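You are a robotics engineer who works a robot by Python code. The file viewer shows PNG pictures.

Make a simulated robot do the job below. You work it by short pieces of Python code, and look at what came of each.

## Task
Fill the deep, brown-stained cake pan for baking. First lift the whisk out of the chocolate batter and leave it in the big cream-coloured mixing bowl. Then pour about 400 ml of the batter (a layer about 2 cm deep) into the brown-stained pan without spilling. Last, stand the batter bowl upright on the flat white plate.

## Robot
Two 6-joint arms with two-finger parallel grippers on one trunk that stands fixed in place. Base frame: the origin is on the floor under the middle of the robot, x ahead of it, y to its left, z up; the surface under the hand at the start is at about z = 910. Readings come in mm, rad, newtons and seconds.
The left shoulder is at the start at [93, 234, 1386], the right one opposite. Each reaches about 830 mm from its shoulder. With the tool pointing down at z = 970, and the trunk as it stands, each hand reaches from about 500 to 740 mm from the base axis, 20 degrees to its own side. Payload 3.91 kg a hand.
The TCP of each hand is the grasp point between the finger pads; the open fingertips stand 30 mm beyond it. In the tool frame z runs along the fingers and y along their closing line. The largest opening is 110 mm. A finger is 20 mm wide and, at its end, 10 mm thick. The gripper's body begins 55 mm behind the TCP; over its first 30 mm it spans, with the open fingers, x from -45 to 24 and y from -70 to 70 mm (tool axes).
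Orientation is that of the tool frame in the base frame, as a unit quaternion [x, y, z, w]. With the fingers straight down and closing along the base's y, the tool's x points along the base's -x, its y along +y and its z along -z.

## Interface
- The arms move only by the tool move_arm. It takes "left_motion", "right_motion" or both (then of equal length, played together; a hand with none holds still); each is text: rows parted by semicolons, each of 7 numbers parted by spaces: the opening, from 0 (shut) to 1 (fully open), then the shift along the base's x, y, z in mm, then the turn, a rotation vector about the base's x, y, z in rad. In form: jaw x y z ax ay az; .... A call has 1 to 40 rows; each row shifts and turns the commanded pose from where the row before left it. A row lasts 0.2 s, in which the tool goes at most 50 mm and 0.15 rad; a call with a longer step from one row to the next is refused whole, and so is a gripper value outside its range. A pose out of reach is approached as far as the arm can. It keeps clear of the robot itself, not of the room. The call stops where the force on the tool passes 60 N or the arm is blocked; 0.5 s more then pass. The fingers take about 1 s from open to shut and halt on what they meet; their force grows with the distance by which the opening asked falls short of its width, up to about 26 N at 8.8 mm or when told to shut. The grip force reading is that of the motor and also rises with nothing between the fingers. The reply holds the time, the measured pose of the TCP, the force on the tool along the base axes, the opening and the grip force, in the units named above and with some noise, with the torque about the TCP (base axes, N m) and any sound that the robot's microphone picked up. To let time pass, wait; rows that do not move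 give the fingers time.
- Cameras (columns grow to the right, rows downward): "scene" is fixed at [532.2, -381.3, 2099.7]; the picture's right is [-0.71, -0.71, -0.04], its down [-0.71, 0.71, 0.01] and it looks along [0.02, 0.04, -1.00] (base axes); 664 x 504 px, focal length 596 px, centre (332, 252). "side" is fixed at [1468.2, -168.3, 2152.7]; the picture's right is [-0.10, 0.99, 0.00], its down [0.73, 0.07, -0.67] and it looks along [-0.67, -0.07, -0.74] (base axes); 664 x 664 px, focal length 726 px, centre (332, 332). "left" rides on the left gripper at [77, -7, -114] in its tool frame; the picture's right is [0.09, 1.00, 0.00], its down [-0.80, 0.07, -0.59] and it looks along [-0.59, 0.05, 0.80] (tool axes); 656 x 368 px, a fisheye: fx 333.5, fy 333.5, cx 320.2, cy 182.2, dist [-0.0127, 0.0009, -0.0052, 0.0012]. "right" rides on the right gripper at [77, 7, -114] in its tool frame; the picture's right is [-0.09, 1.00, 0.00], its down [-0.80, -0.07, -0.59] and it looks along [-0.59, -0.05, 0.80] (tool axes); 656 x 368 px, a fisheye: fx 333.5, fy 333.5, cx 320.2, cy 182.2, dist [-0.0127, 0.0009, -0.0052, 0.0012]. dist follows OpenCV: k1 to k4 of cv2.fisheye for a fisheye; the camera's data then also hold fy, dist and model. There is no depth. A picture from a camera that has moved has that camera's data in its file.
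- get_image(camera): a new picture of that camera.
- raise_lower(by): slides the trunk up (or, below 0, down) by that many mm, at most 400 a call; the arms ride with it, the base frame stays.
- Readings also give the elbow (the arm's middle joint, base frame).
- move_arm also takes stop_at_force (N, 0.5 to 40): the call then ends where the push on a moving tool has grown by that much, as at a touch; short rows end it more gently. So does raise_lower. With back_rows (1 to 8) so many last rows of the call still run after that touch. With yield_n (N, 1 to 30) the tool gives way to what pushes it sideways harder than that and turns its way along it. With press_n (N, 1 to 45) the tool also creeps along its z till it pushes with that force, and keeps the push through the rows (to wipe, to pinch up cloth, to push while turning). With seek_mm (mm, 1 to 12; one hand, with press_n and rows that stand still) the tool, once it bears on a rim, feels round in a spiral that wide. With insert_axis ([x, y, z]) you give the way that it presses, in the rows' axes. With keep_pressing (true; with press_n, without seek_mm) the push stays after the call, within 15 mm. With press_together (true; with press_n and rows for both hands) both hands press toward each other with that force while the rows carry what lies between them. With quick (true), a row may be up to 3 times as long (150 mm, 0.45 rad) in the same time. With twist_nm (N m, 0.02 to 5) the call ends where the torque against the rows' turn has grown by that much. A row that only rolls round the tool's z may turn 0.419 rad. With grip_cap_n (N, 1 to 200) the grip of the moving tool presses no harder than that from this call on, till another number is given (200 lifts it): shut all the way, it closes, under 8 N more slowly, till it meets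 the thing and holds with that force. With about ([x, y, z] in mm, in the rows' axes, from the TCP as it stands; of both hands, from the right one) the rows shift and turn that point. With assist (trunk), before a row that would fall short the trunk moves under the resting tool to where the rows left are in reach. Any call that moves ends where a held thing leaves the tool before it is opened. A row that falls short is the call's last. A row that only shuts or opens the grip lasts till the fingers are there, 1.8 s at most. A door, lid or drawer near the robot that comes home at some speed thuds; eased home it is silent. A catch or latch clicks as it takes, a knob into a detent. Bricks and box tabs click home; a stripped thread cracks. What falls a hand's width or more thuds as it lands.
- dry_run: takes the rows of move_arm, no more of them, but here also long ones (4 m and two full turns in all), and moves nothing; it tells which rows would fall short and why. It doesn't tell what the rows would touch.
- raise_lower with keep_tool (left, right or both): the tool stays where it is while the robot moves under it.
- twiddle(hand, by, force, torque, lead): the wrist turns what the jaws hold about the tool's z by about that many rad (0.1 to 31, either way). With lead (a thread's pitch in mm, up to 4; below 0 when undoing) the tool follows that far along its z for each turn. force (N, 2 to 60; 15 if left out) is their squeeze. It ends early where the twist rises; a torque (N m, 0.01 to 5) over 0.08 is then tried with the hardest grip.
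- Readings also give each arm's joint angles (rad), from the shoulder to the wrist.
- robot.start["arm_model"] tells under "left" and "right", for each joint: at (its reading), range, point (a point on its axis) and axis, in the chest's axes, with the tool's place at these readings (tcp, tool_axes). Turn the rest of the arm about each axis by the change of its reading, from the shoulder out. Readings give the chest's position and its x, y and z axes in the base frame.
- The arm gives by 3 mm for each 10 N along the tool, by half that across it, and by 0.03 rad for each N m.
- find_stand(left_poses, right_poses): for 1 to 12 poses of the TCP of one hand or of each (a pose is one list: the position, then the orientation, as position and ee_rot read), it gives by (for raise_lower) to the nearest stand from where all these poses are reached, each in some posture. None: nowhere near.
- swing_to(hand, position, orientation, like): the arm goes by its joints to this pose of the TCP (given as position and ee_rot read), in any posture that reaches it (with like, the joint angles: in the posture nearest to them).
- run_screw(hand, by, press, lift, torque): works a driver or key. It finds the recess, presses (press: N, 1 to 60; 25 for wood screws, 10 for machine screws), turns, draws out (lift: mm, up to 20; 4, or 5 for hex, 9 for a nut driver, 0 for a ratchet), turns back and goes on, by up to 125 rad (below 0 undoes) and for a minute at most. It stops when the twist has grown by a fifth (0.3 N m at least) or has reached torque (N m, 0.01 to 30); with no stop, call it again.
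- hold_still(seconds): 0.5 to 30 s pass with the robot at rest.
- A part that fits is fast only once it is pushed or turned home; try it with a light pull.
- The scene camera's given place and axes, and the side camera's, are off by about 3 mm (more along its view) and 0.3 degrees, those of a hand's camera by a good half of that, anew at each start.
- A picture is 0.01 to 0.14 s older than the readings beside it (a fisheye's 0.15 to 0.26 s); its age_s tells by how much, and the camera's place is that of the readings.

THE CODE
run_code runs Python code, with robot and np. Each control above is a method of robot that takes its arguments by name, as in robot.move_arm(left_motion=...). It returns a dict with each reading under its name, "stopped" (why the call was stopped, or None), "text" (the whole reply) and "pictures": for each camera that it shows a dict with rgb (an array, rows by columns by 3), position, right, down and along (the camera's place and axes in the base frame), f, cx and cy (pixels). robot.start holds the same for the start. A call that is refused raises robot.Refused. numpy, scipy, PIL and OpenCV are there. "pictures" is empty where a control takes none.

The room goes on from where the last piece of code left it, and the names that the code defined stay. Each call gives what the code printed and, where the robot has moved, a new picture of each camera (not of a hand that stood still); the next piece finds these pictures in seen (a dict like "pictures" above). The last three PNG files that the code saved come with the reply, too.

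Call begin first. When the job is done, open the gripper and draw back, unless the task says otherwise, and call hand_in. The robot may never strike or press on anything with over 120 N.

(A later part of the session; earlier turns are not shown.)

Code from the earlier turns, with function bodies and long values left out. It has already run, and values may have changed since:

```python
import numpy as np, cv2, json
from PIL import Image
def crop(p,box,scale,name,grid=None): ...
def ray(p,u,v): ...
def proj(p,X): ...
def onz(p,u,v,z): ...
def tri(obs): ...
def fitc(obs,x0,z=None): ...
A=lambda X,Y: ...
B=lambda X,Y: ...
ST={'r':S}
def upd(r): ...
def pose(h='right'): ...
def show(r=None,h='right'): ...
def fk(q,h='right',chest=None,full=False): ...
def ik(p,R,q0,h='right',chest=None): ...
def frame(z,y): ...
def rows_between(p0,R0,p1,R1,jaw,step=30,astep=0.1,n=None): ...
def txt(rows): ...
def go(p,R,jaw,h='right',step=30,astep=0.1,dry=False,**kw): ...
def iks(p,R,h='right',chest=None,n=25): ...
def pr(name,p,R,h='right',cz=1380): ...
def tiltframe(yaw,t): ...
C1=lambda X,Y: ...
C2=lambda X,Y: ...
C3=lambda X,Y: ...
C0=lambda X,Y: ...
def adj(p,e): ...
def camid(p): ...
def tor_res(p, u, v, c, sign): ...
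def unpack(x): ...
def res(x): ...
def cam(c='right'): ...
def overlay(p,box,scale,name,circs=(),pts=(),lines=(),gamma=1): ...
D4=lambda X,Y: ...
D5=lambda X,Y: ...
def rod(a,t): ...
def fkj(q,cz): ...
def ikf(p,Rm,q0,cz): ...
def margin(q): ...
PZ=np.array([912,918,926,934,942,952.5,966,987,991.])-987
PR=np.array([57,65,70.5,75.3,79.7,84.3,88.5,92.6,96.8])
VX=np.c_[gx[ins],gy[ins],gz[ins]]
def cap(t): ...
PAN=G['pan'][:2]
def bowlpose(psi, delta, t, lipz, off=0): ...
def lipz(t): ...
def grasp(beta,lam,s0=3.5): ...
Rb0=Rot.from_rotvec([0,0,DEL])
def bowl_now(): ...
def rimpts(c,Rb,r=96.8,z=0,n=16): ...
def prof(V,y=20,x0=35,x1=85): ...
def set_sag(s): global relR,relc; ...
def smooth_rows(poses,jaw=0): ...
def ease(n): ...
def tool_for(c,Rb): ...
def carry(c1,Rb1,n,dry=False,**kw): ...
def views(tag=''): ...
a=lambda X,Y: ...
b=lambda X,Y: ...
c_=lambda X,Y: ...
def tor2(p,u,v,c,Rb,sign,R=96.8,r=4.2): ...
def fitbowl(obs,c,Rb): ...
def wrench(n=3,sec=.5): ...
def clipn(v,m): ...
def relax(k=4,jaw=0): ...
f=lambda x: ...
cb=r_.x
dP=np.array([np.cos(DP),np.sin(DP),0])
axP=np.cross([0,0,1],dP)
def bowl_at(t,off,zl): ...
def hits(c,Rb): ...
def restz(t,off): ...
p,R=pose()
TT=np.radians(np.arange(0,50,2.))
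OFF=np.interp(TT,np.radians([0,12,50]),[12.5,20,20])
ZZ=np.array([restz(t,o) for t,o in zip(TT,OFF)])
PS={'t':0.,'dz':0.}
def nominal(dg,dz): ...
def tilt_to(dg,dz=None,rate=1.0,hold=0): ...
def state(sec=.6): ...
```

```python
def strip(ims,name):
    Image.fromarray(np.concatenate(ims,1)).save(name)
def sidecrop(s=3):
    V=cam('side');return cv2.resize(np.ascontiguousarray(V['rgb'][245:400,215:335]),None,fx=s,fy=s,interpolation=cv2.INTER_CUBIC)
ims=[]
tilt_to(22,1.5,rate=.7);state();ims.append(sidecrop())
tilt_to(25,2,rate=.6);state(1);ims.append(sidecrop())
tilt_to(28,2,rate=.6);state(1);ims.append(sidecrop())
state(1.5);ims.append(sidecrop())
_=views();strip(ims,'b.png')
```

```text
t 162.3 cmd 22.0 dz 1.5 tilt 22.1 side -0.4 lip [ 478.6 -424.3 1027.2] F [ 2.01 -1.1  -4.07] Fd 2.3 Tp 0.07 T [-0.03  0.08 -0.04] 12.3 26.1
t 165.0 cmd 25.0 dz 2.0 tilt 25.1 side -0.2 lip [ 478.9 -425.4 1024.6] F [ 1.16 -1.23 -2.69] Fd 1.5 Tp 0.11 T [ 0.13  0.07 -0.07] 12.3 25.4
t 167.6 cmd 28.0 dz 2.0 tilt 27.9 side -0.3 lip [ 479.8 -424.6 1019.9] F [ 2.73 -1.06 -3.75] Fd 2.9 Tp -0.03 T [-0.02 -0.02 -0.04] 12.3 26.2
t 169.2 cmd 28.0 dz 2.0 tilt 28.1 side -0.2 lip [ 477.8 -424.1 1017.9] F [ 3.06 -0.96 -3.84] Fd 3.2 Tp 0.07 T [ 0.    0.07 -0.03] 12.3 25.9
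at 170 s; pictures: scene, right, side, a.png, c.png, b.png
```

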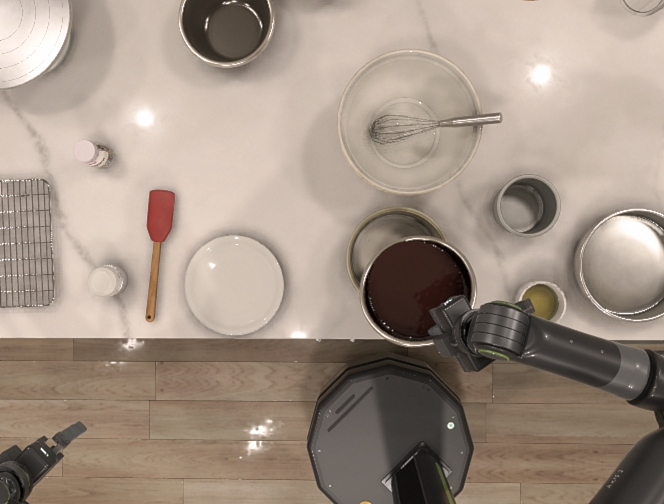

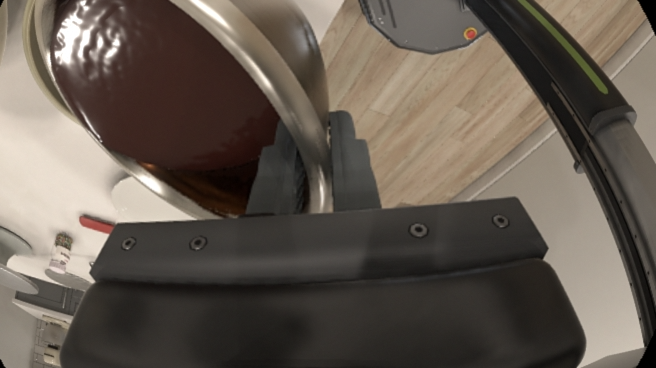

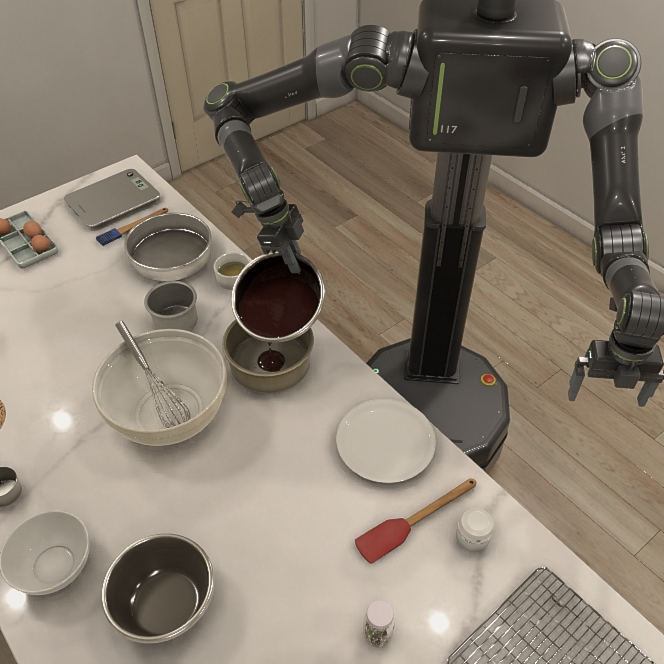

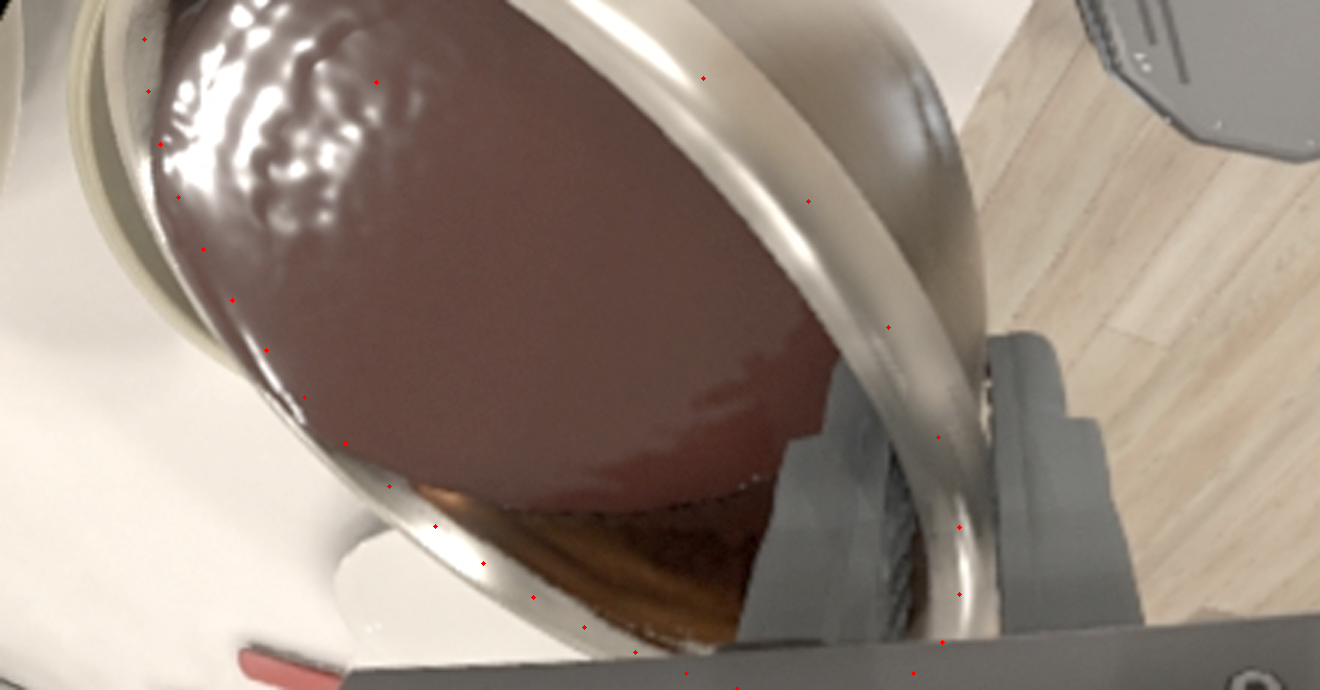

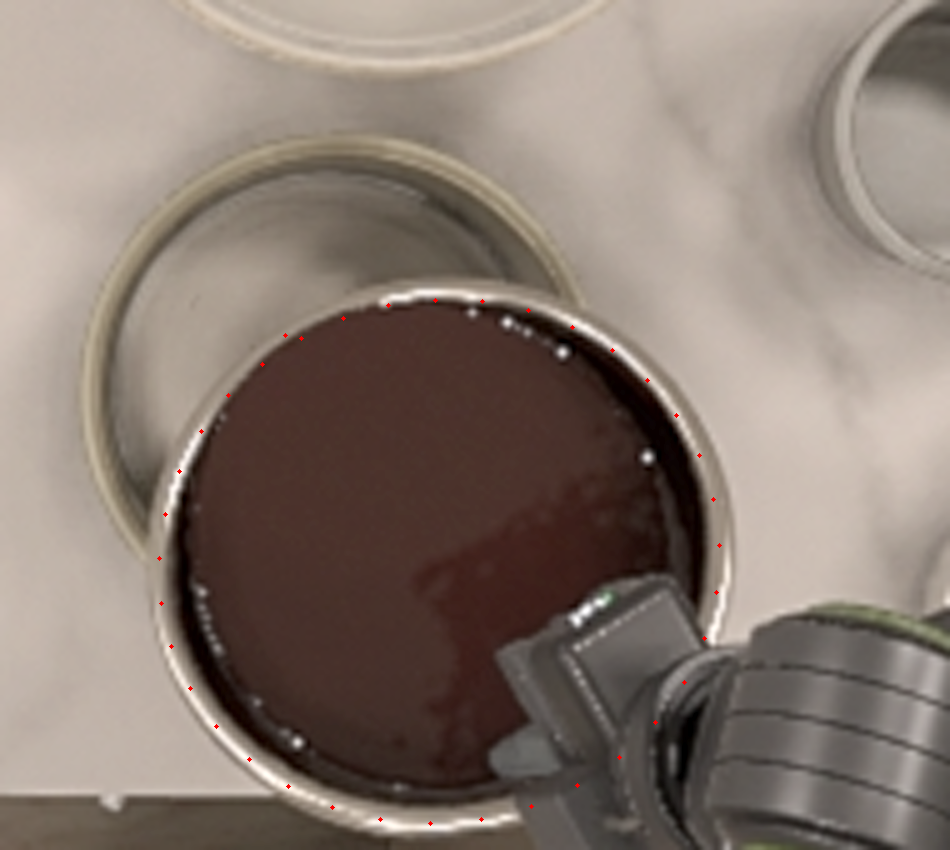

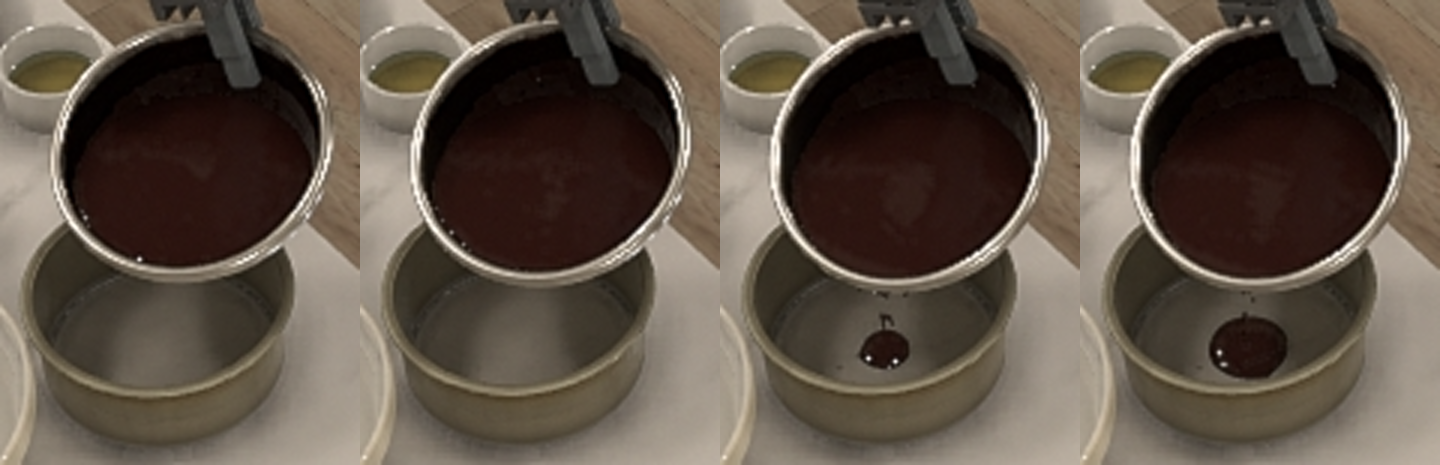

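```python
ims=[]
tilt_to(31,3.5,rate=.6);state(1);ims.append(sidecrop())
tilt_to(34,4.5,rate=.5);state(1);ims.append(sidecrop())
state(2);ims.append(sidecrop())
state(2);ims.append(sidecrop())
_=views();strip(ims,'b.png')
```

```text
t 176.1 cmd 31.0 dz 3.5 tilt 31.3 side -0.1 lip [ 477.4 -423.3 1014.4] F [ 1.52 -0.74 -5.36] Fd 1.7 Tp 0.24 T [0.04 0.24 0.04] 12.4 25.9
t 178.7 cmd 34.0 dz 4.5 tilt 34.5 side -0.0 lip [ 477.9 -424.4 1010.8] F [ 1.38 -0.23 -7.08] Fd 1.4 Tp 0.38 T [0.11 0.36 0.02] 12.4 25.3
t 180.8 cmd 34.0 dz 4.5 tilt 34.5 side -0.0 lip [ 477.9 -424.4 1010.9] F [ 1.16 -0.44 -6.68] Fd 1.2 Tp 0.39 T [0.08 0.38 0.01] 12.4 26.1
t 182.9 cmd 34.0 dz 4.5 tilt 34.5 side -0.0 lip [ 477.8 -424.4 1010.9] F [ 1.01 -0.52 -6.44] Fd 1.1 Tp 0.37 T [0.11 0.35 0.  ] 12.4 26.1
at 183 s; pictures: scene, right, side, a.png, c.png, b.png
```

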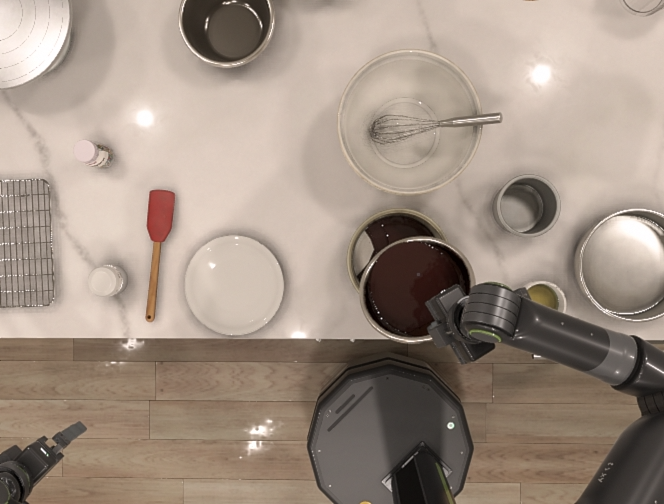

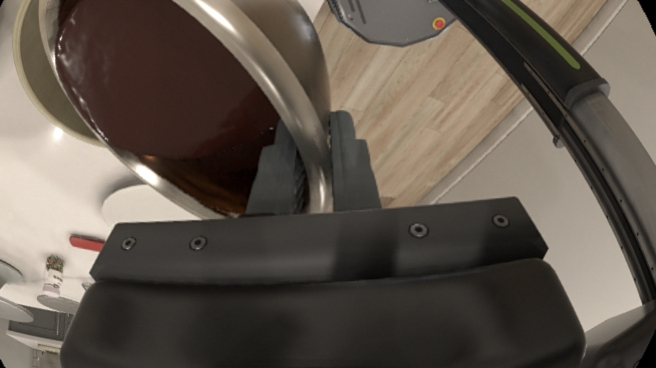

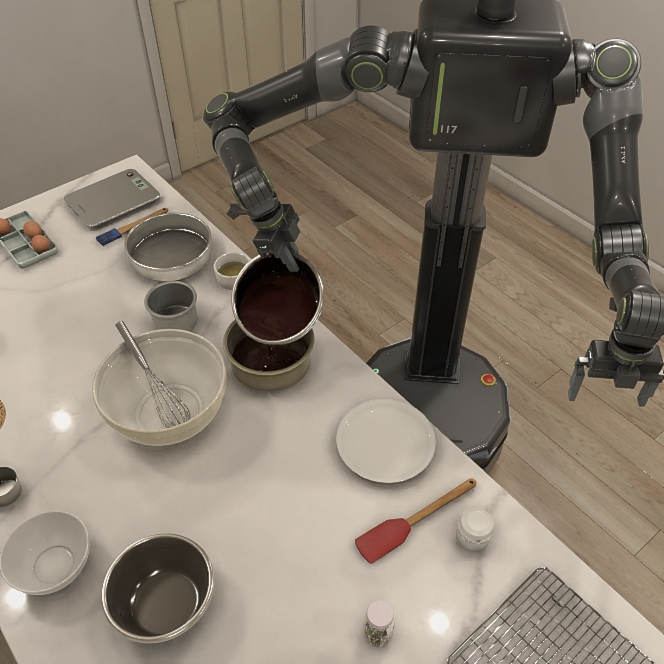

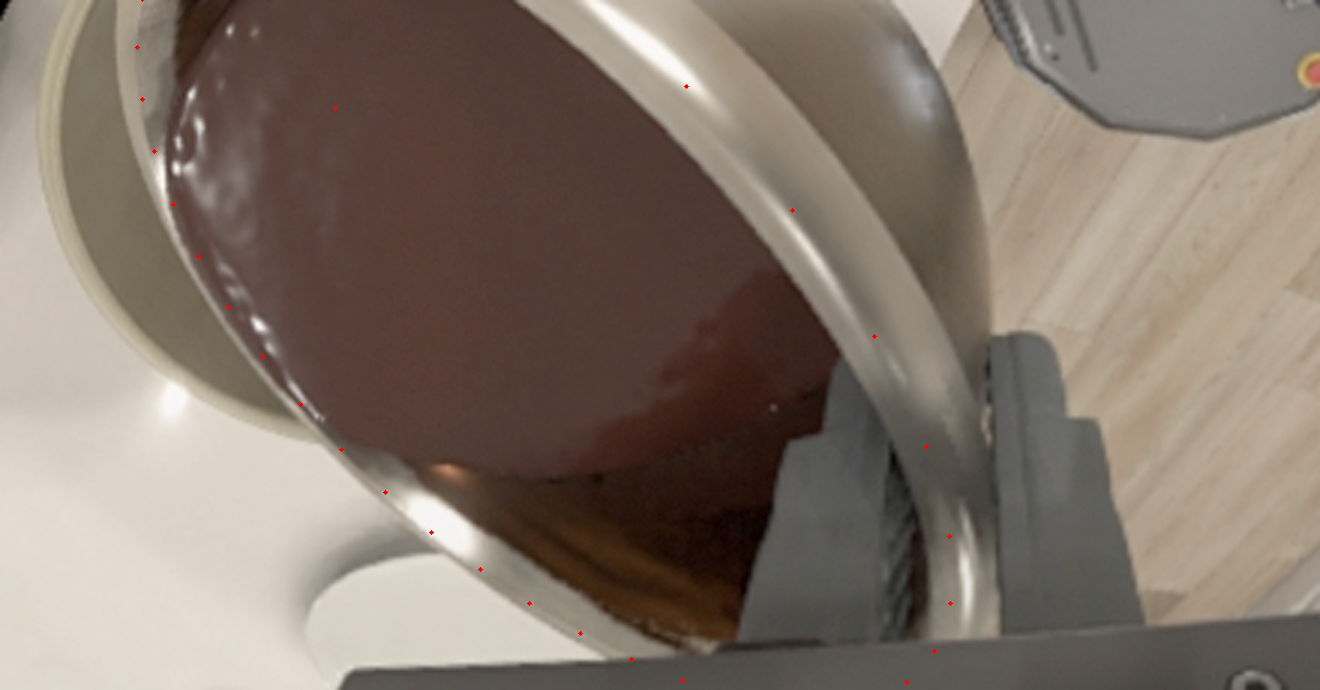

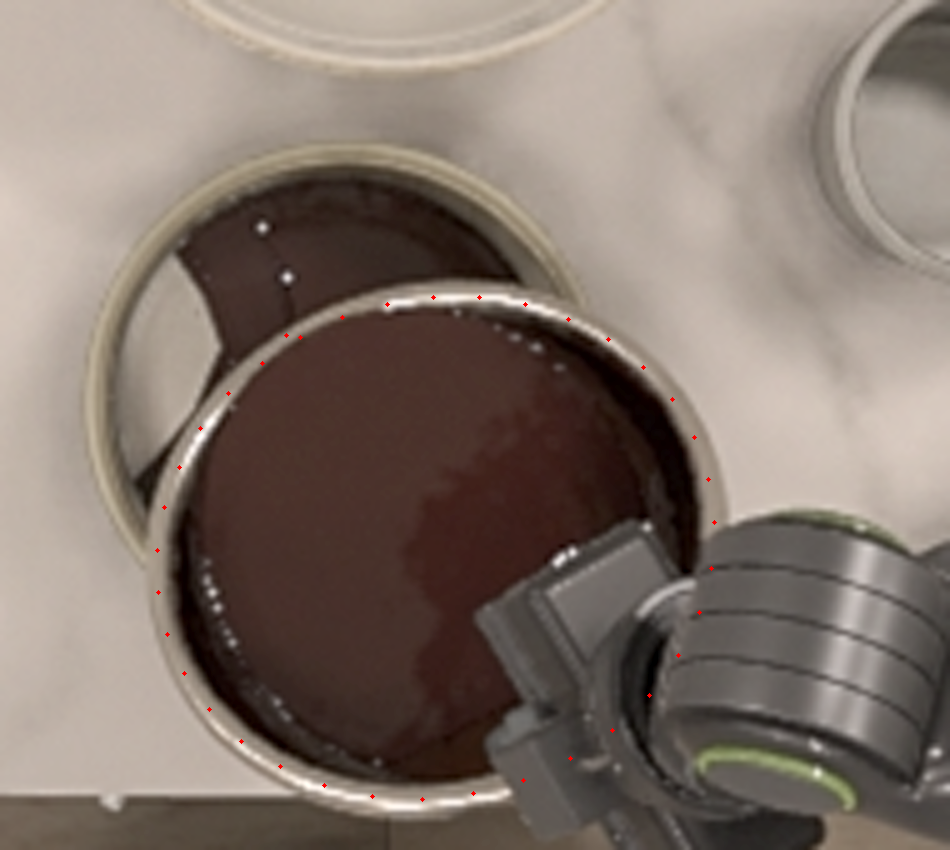

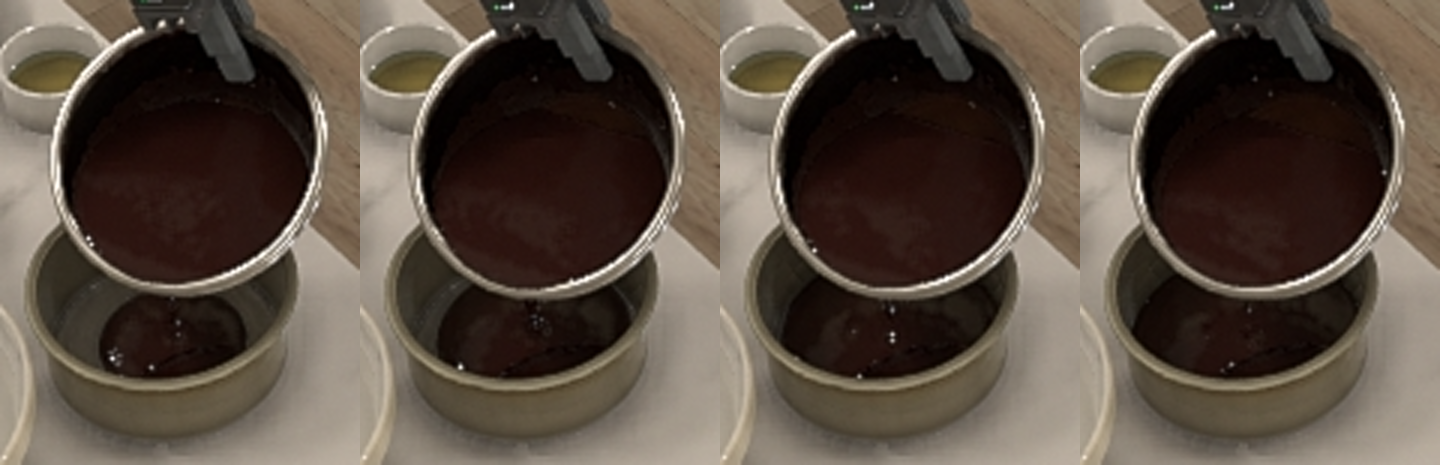

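```python
ims=[]
tilt_to(34,9.5,rate=.5);F,T=state(1.2);ims.append(sidecrop())
if abs(F@dP)>.5:
    tilt_to(34,12,rate=.5);F,T=state(1.2)
log=[];prev=None
for i in range(16):
    Wt=-F[2];log.append((ST['r']['clock'],Wt))
    if Wt<6.2 or ST['r']['right_opening']>14.5 or abs(F@dP)>1.2: break
    if PS['t']<41: tilt_to(PS['t']+(1.2 if Wt>6.9 else .6),rate=.6)
    F,T=state(1.2)
    if i in (2,): ims.append(sidecrop())
ims.append(sidecrop())
tilt_to(24,rate=1.5);state(2);state(4)
ims.append(sidecrop())
_=views();strip(ims,'b.png')
```

```text
t 189.4 cmd 34.0 dz 9.5 tilt 34.9 side -0.0 lip [ 476.7 -423.6 1015.4] F [-0.02  0.16 -7.09] Fd -0.1 Tp 0.56 T [ 0.17  0.53 -0.01] 12.4 25.8
t 191.8 cmd 35.2 dz 9.5 tilt 35.3 side -0.2 lip [ 477.6 -423.8 1016.7] F [-0.07 -0.12 -7.12] Fd -0.0 Tp 0.58 T [0.15 0.56 0.01] 12.4 25.7
t 194.1 cmd 36.4 dz 9.5 tilt 36.4 side -0.3 lip [ 478.9 -424.3 1015.7] F [-0.05 -0.09 -7.14] Fd -0.0 Tp 0.51 T [ 0.13  0.49 -0.01] 12.4 25.5
t 196.2 cmd 37.6 dz 9.5 tilt 37.2 side -0.1 lip [ 480.9 -425.2 1015. ] F [-0.03 -0.07 -6.9 ] Fd -0.0 Tp 0.47 T [0.13 0.45 0.02] 12.4 25.8
t 198.2 cmd 38.2 dz 9.5 tilt 38.0 side -0.2 lip [ 477.8 -424.7 1013. ] F [-0.01  0.09 -6.64] Fd -0.0 Tp 0.49 T [ 0.15  0.47 -0.01] 12.4 26.4
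t 200.2 cmd 38.8 dz 9.5 tilt 38.8 side -0.2 lip [ 477.2 -424.3 1012.2] F [ 0.15 -0.13 -6.3 ] Fd 0.2 Tp 0.43 T [ 0.08  0.43 -0.02] 12.4 26.4
t 202.2 cmd 39.4 dz 9.5 tilt 39.1 side -0.0 lip [ 477.7 -426.1 1012.1] F [-0.02  0.16 -6.21] Fd -0.1 Tp 0.47 T [0.14 0.45 0.  ] 12.4 25.9
t 204.3 cmd 40.0 dz 9.5 tilt 39.8 side -0.2 lip [ 479.4 -425.8 1010. ] F [-0.32  0.25 -6.19] Fd -0.4 Tp 0.44 T [0.11 0.43 0.  ] 12.4 26.5
t 209.2 cmd 24.0 dz 9.5 tilt 24.0 side -0.1 lip [ 476.1 -425.3 1033.7] F [-0.03  0.17 -6.17] Fd -0.1 Tp 0.48 T [0.15 0.46 0.01] 12.4 26.0
t 213.3 cmd 24.0 dz 9.5 tilt 24.0 side -0.1 lip [ 476.1 -425.3 1033.7] F [ 0.02 -0.06 -5.95] Fd 0.0 Tp 0.55 T [0.15 0.53 0.  ] 12.4 25.4
at 214 s; pictures: scene, right, side, a.png, c.png, b.png
```

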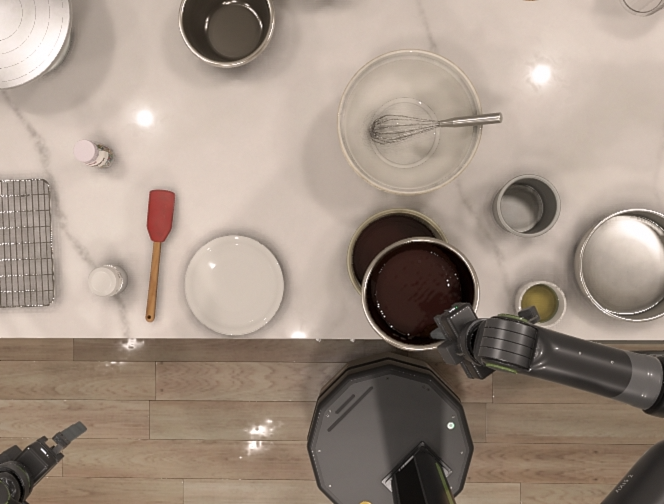

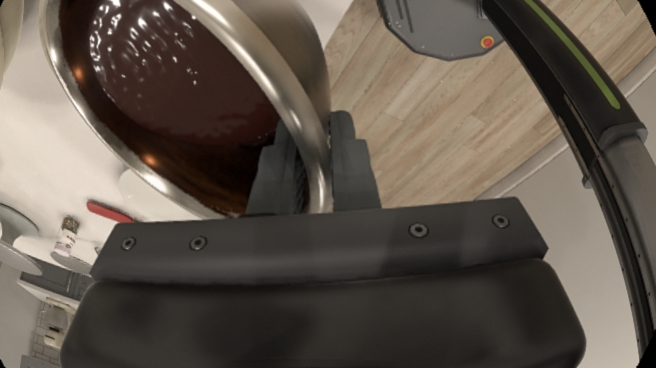

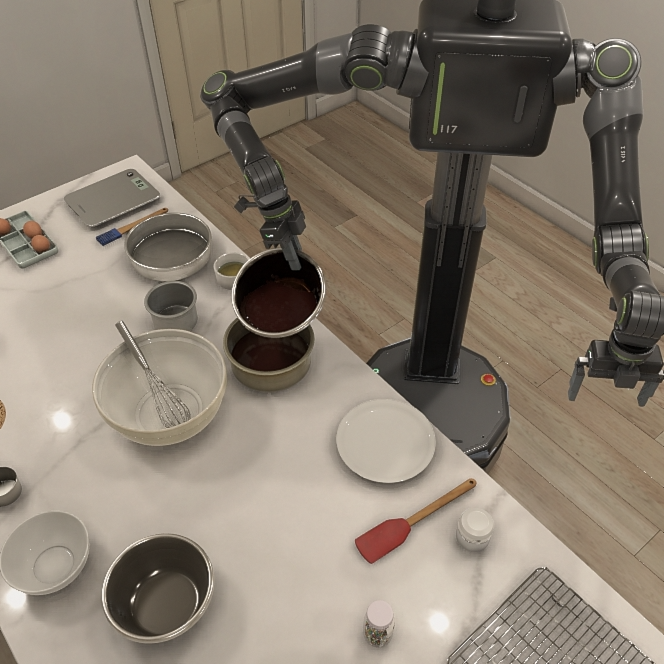

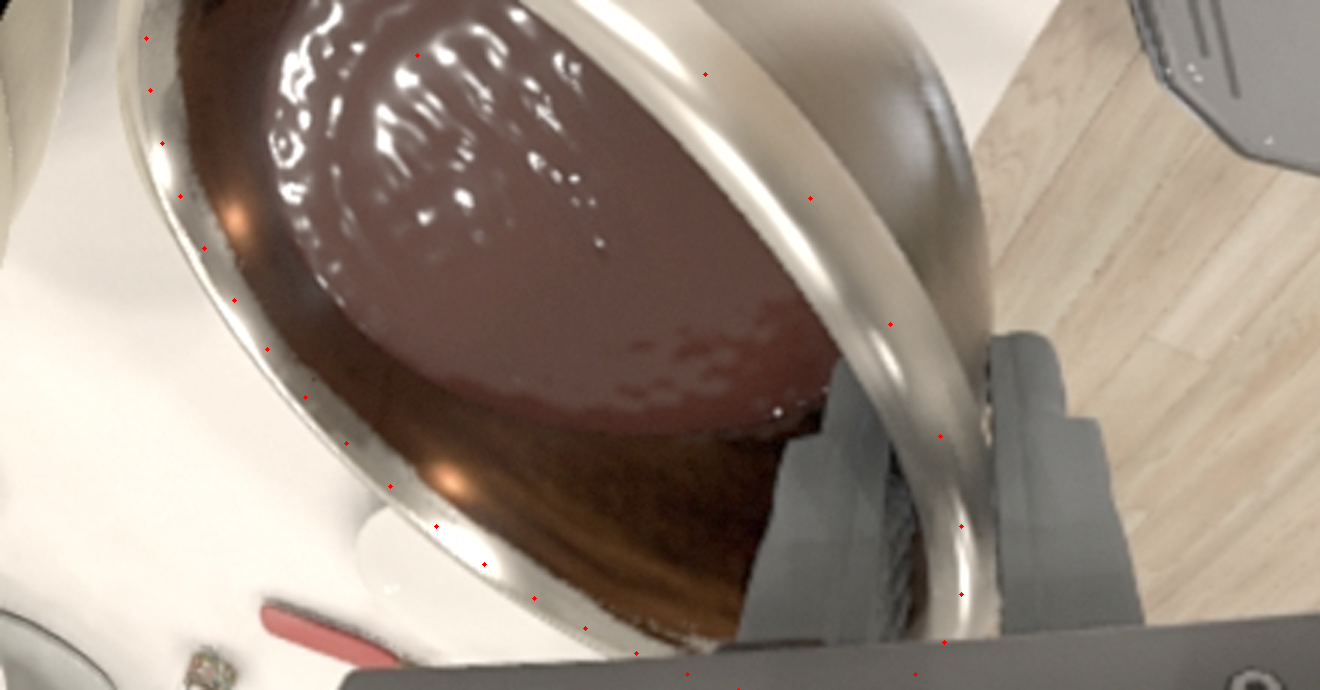

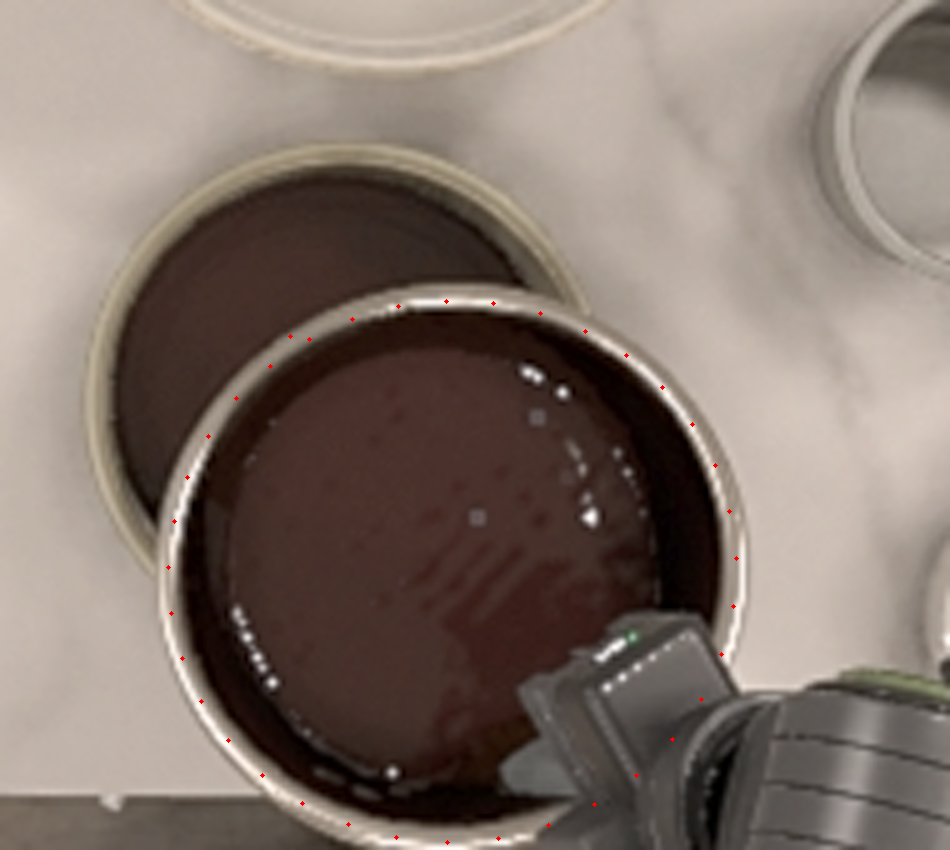

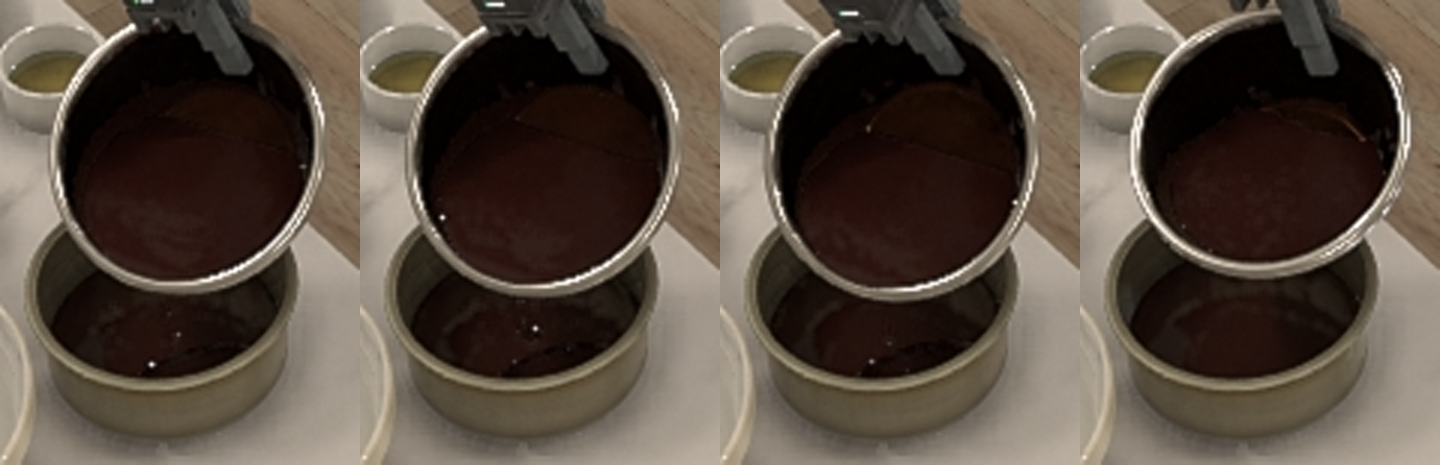

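```python
tilt_to(0,8,rate=1.0);state(2)
F,T=state(8)
_=views()
Vh=_[0];c,Rb=bowl_now()
rr=lambda z:np.interp(z,PZ,PR)
overlay(Vh,(0,0,440,230),3,'a.png',pts=[rimpts(c,Rb,n=30)]+[rimpts(c,Rb,rr(z),z,n=20) for z in (-50,-60)],gamma=.6)
for z in (-34.5,-48,-50,-52,-54,-56,-58): print(z,(VX[:,2]<z).sum()*4/1000)
```

```text
t 224.7 cmd 0.0 dz 8.0 tilt -0.2 side -0.1 lip [ 470.4 -423.1 1071.3] F [-0.08  0.16 -5.93] Fd -0.1 Tp 0.58 T [0.19 0.55 0.01] 12.4 25.8
t 232.8 cmd 0.0 dz 8.0 tilt -0.2 side -0.1 lip [ 470.4 -423.1 1071.3] F [ 0.02  0.04 -6.09] Fd 0.0 Tp 0.55 T [ 0.15  0.53 -0.01] 12.4 26.0
-34.5 680.72
-48 411.488
-50 373.792
-52 337.12
-54 301.536
-56 267.072
-58 233.664
at 233 s; pictures: scene, right, side, b.png, c.png, a.png
```

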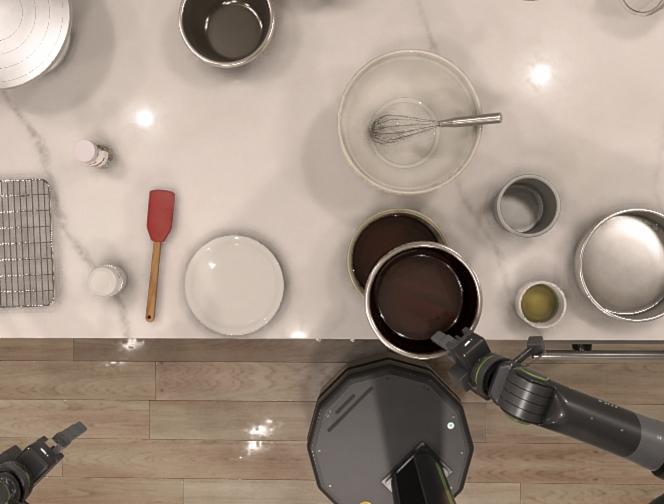

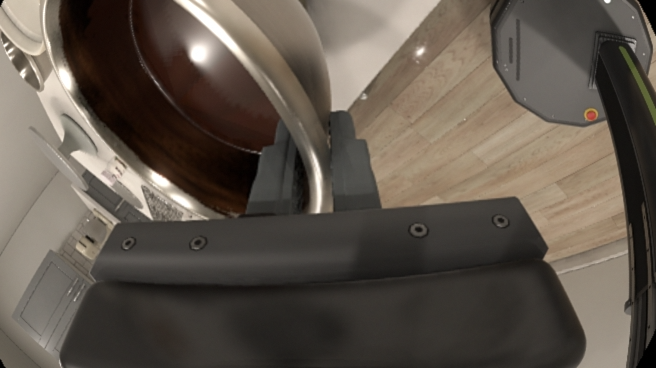

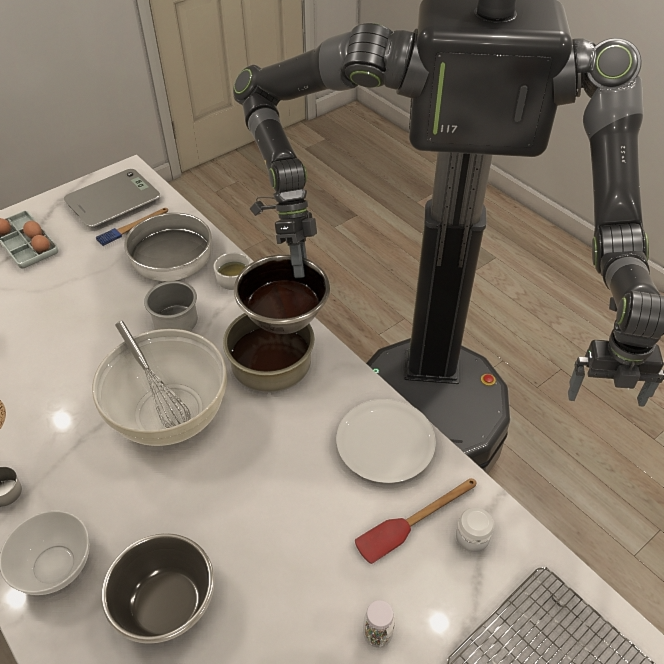

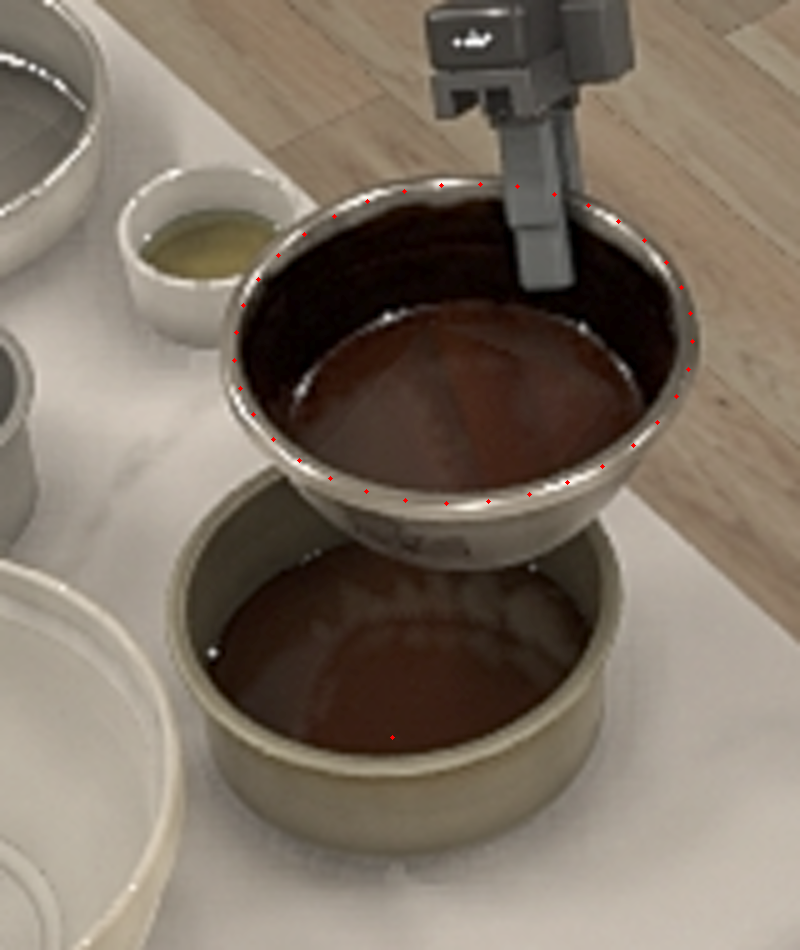

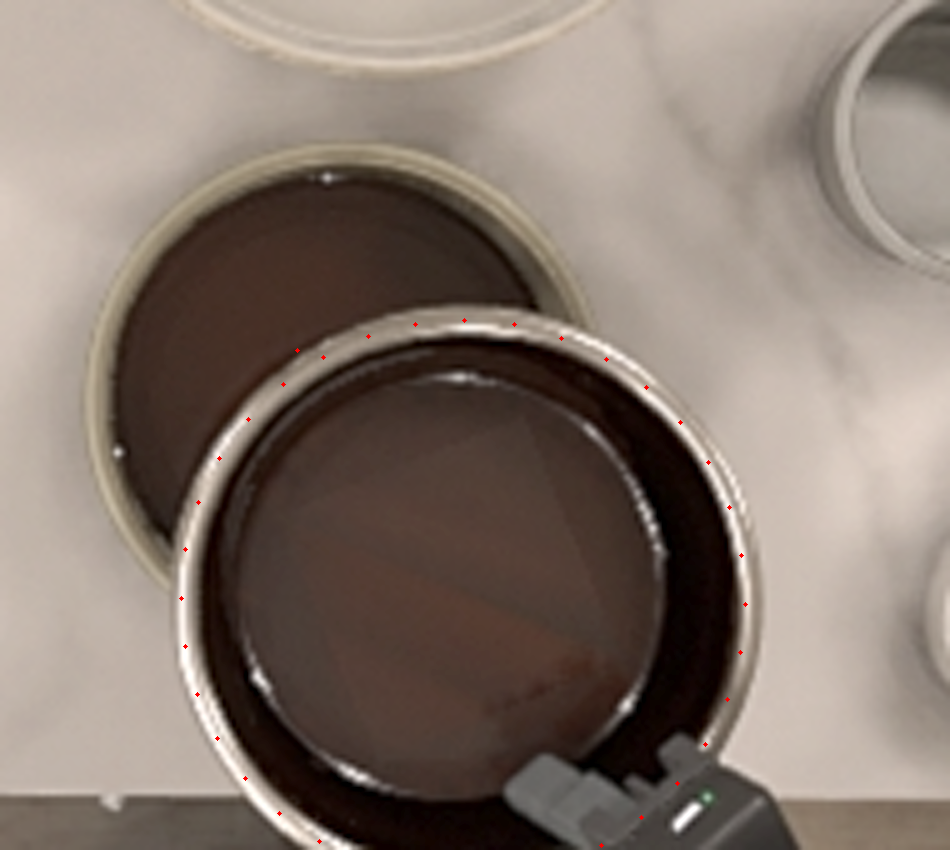

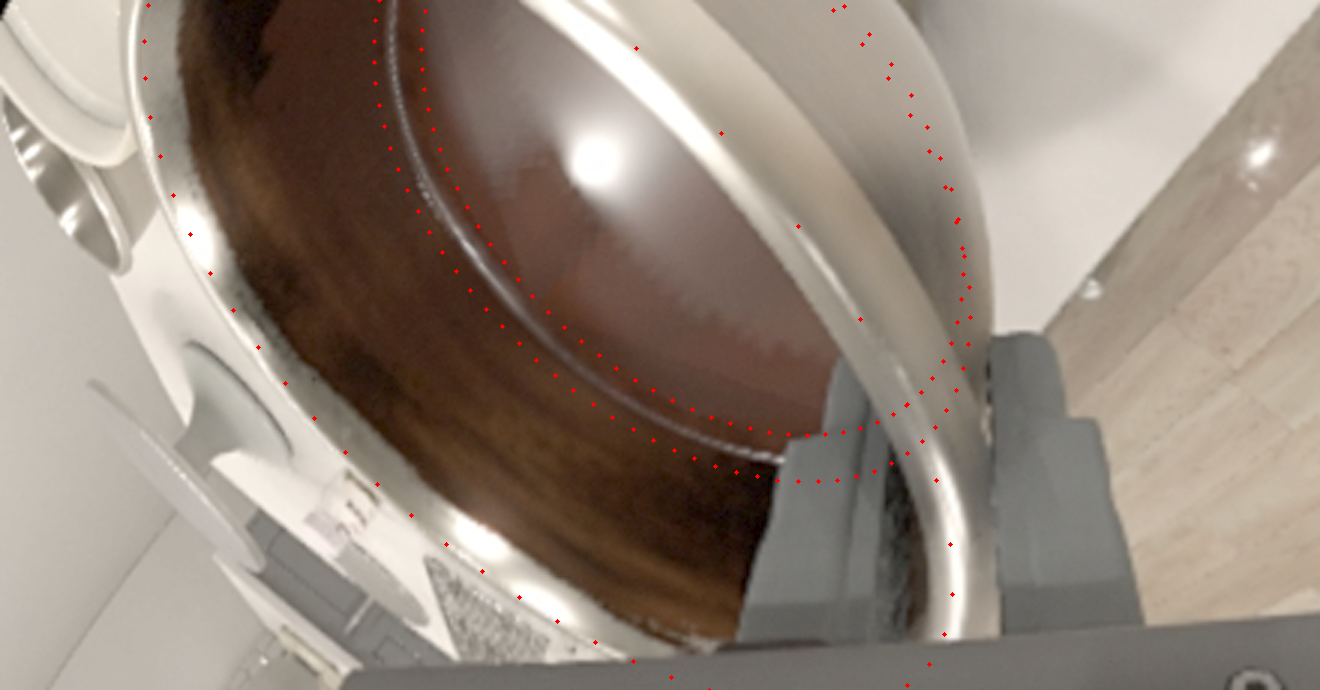

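```python
Vh,Vs,Vc=_
def level_in_bowl(V,pts,c,Rb):
    out=[]
    for X,Y in pts:
        d_=Rb.inv().apply(ray(V,X/3,Y/3));o=Rb.inv().apply(V['position']-c)
        zs=np.arange(-70,-20,.1);P=o+np.outer((zs-o[2])/d_[2],d_);g=np.hypot(P[:,0],P[:,1])-np.interp(zs,PZ,PR)
        out.append(zs[np.where(np.diff(np.sign(g))!=0)[0][0]])
    return np.round(out,1)
print('now',level_in_bowl(Vh,[(391,50),(430,192),(500,287),(600,380),(700,437),(770,458)],c,Rb))
# same in-hand pose before the pour
print('before',level_in_bowl(Vh,[(303,50),(340,190),(425,330),(520,428),(650,510),(755,545)],c,Rb))
print('radius now',fitc([c_(238,590),c_(667,570),c_(460,376),c_(460,800),c_(260,680),c_(627,708)],[380,-390,1018,75],z=c[2]-54)[0])
pn=fitc([c_(84,400),c_(345,142),c_(540,235),c_(160,218),b(165,610),b(625,595),b(390,777)],[460,-418,981,97],z=981)[0];print('pan',pn,np.linalg.norm(pn[:2]-PAN))
ps=[b(213,653),b(255,590),b(312,555),b(533,567),b(585,622)]
for z in (925,930,935): print(z,[round(np.linalg.norm(onz(*o,z)[:2]-pn[:2]),1) for o in ps],[round(np.linalg.norm(onz(*o,z)[:2]-pn[:2]),1) for o in [c_(327,177),c_(118,452),c_(480,235),c_(175,235)]])
```

```text
now [-53.7 -54.4 -55.8 -55.6 -55.  -54.6]
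before [-34.5 -35.9 -35.5 -34.8 -34.8 -34.9]
radius now [ 377.061 -392.717 1018.017   77.195]
pan [ 450.068 -413.994  981.      97.413] 10.405495082685576
925 [np.float64(88.3), np.float64(89.9), np.float64(89.7), np.float64(87.5), np.float64(86.0)] [np.float64(86.4), np.float64(87.3), np.float64(85.7), np.float64(89.0)]
930 [np.float64(86.6), np.float64(86.6), np.float64(85.4), np.float64(84.2), np.float64(84.5)] [np.float64(86.2), np.float64(87.3), np.float64(85.2), np.float64(88.9)]
935 [np.float64(85.2), np.float64(83.3), np.float64(81.2), np.float64(81.0), np.float64(83.2)] [np.float64(86.0), np.float64(87.2), np.float64(84.7), np.float64(88.9)]
at 233 s; pictures: none, as the robot has not moved
```

```python
ims=[]
tilt_to(30,9.5,rate=1.2);state(1)
tilt_to(41.5,rate=.8);state(1.5);ims.append(sidecrop());state(1.5);state(1.5);ims.append(sidecrop())
tilt_to(24,rate=1.5);state(3);ims.append(sidecrop())
tilt_to(0,8,rate=1.0);state(3);F,T=state(8);ims.append(sidecrop())
_=views();strip(ims,'b.png')
Vh=_[0];c,Rb=bowl_now()
overlay(Vh,(0,0,440,230),3,'a.png',pts=[rimpts(c,Rb,n=30)]+[rimpts(c,Rb,rr(z),z,n=20) for z in (-50,-60)],gamma=.6)
```

```text
t 239.1 cmd 30.0 dz 9.5 tilt 29.8 side -0.2 lip [ 478.4 -424.2 1026.2] F [-0.08  0.   -5.98] Fd -0.1 Tp 0.51 T [0.13 0.49 0.03] 12.4 26.4
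t 244.0 cmd 41.5 dz 9.5 tilt 41.4 side -0.2 lip [ 477.3 -424.5 1008.9] F [-0.04  0.08 -6.14] Fd -0.1 Tp 0.41 T [0.11 0.4  0.  ] 12.4 25.9
t 245.6 cmd 41.5 dz 9.5 tilt 41.4 side -0.2 lip [ 477.3 -424.4 1009. ] F [-0.22  0.04 -5.91] Fd -0.2 Tp 0.39 T [0.11 0.37 0.02] 12.4 26.2
t 247.2 cmd 41.5 dz 9.5 tilt 41.4 side -0.2 lip [ 477.3 -424.4 1009. ] F [-0.21 -0.04 -5.75] Fd -0.2 Tp 0.33 T [ 0.06  0.33 -0.03] 12.4 26.2
t 253.2 cmd 24.0 dz 9.5 tilt 24.2 side 0.1 lip [ 477.3 -426.3 1033.9] F [-0.03 -0.18 -5.65] Fd 0.0 Tp 0.51 T [0.16 0.48 0.01] 12.4 25.9
t 261.4 cmd 0.0 dz 8.0 tilt -0.2 side -0.0 lip [ 470.5 -423.7 1072.1] F [-0.01 -0.16 -5.67] Fd 0.0 Tp 0.54 T [ 0.17  0.51 -0.02] 12.4 26.1
t 269.4 cmd 0.0 dz 8.0 tilt -0.2 side -0.0 lip [ 470.5 -423.7 1072.1] F [-0.06  0.05 -5.71] Fd -0.1 Tp 0.56 T [ 0.16  0.54 -0.06] 12.4 25.8
at 269 s; pictures: scene, side, c.png, b.png, a.png
```

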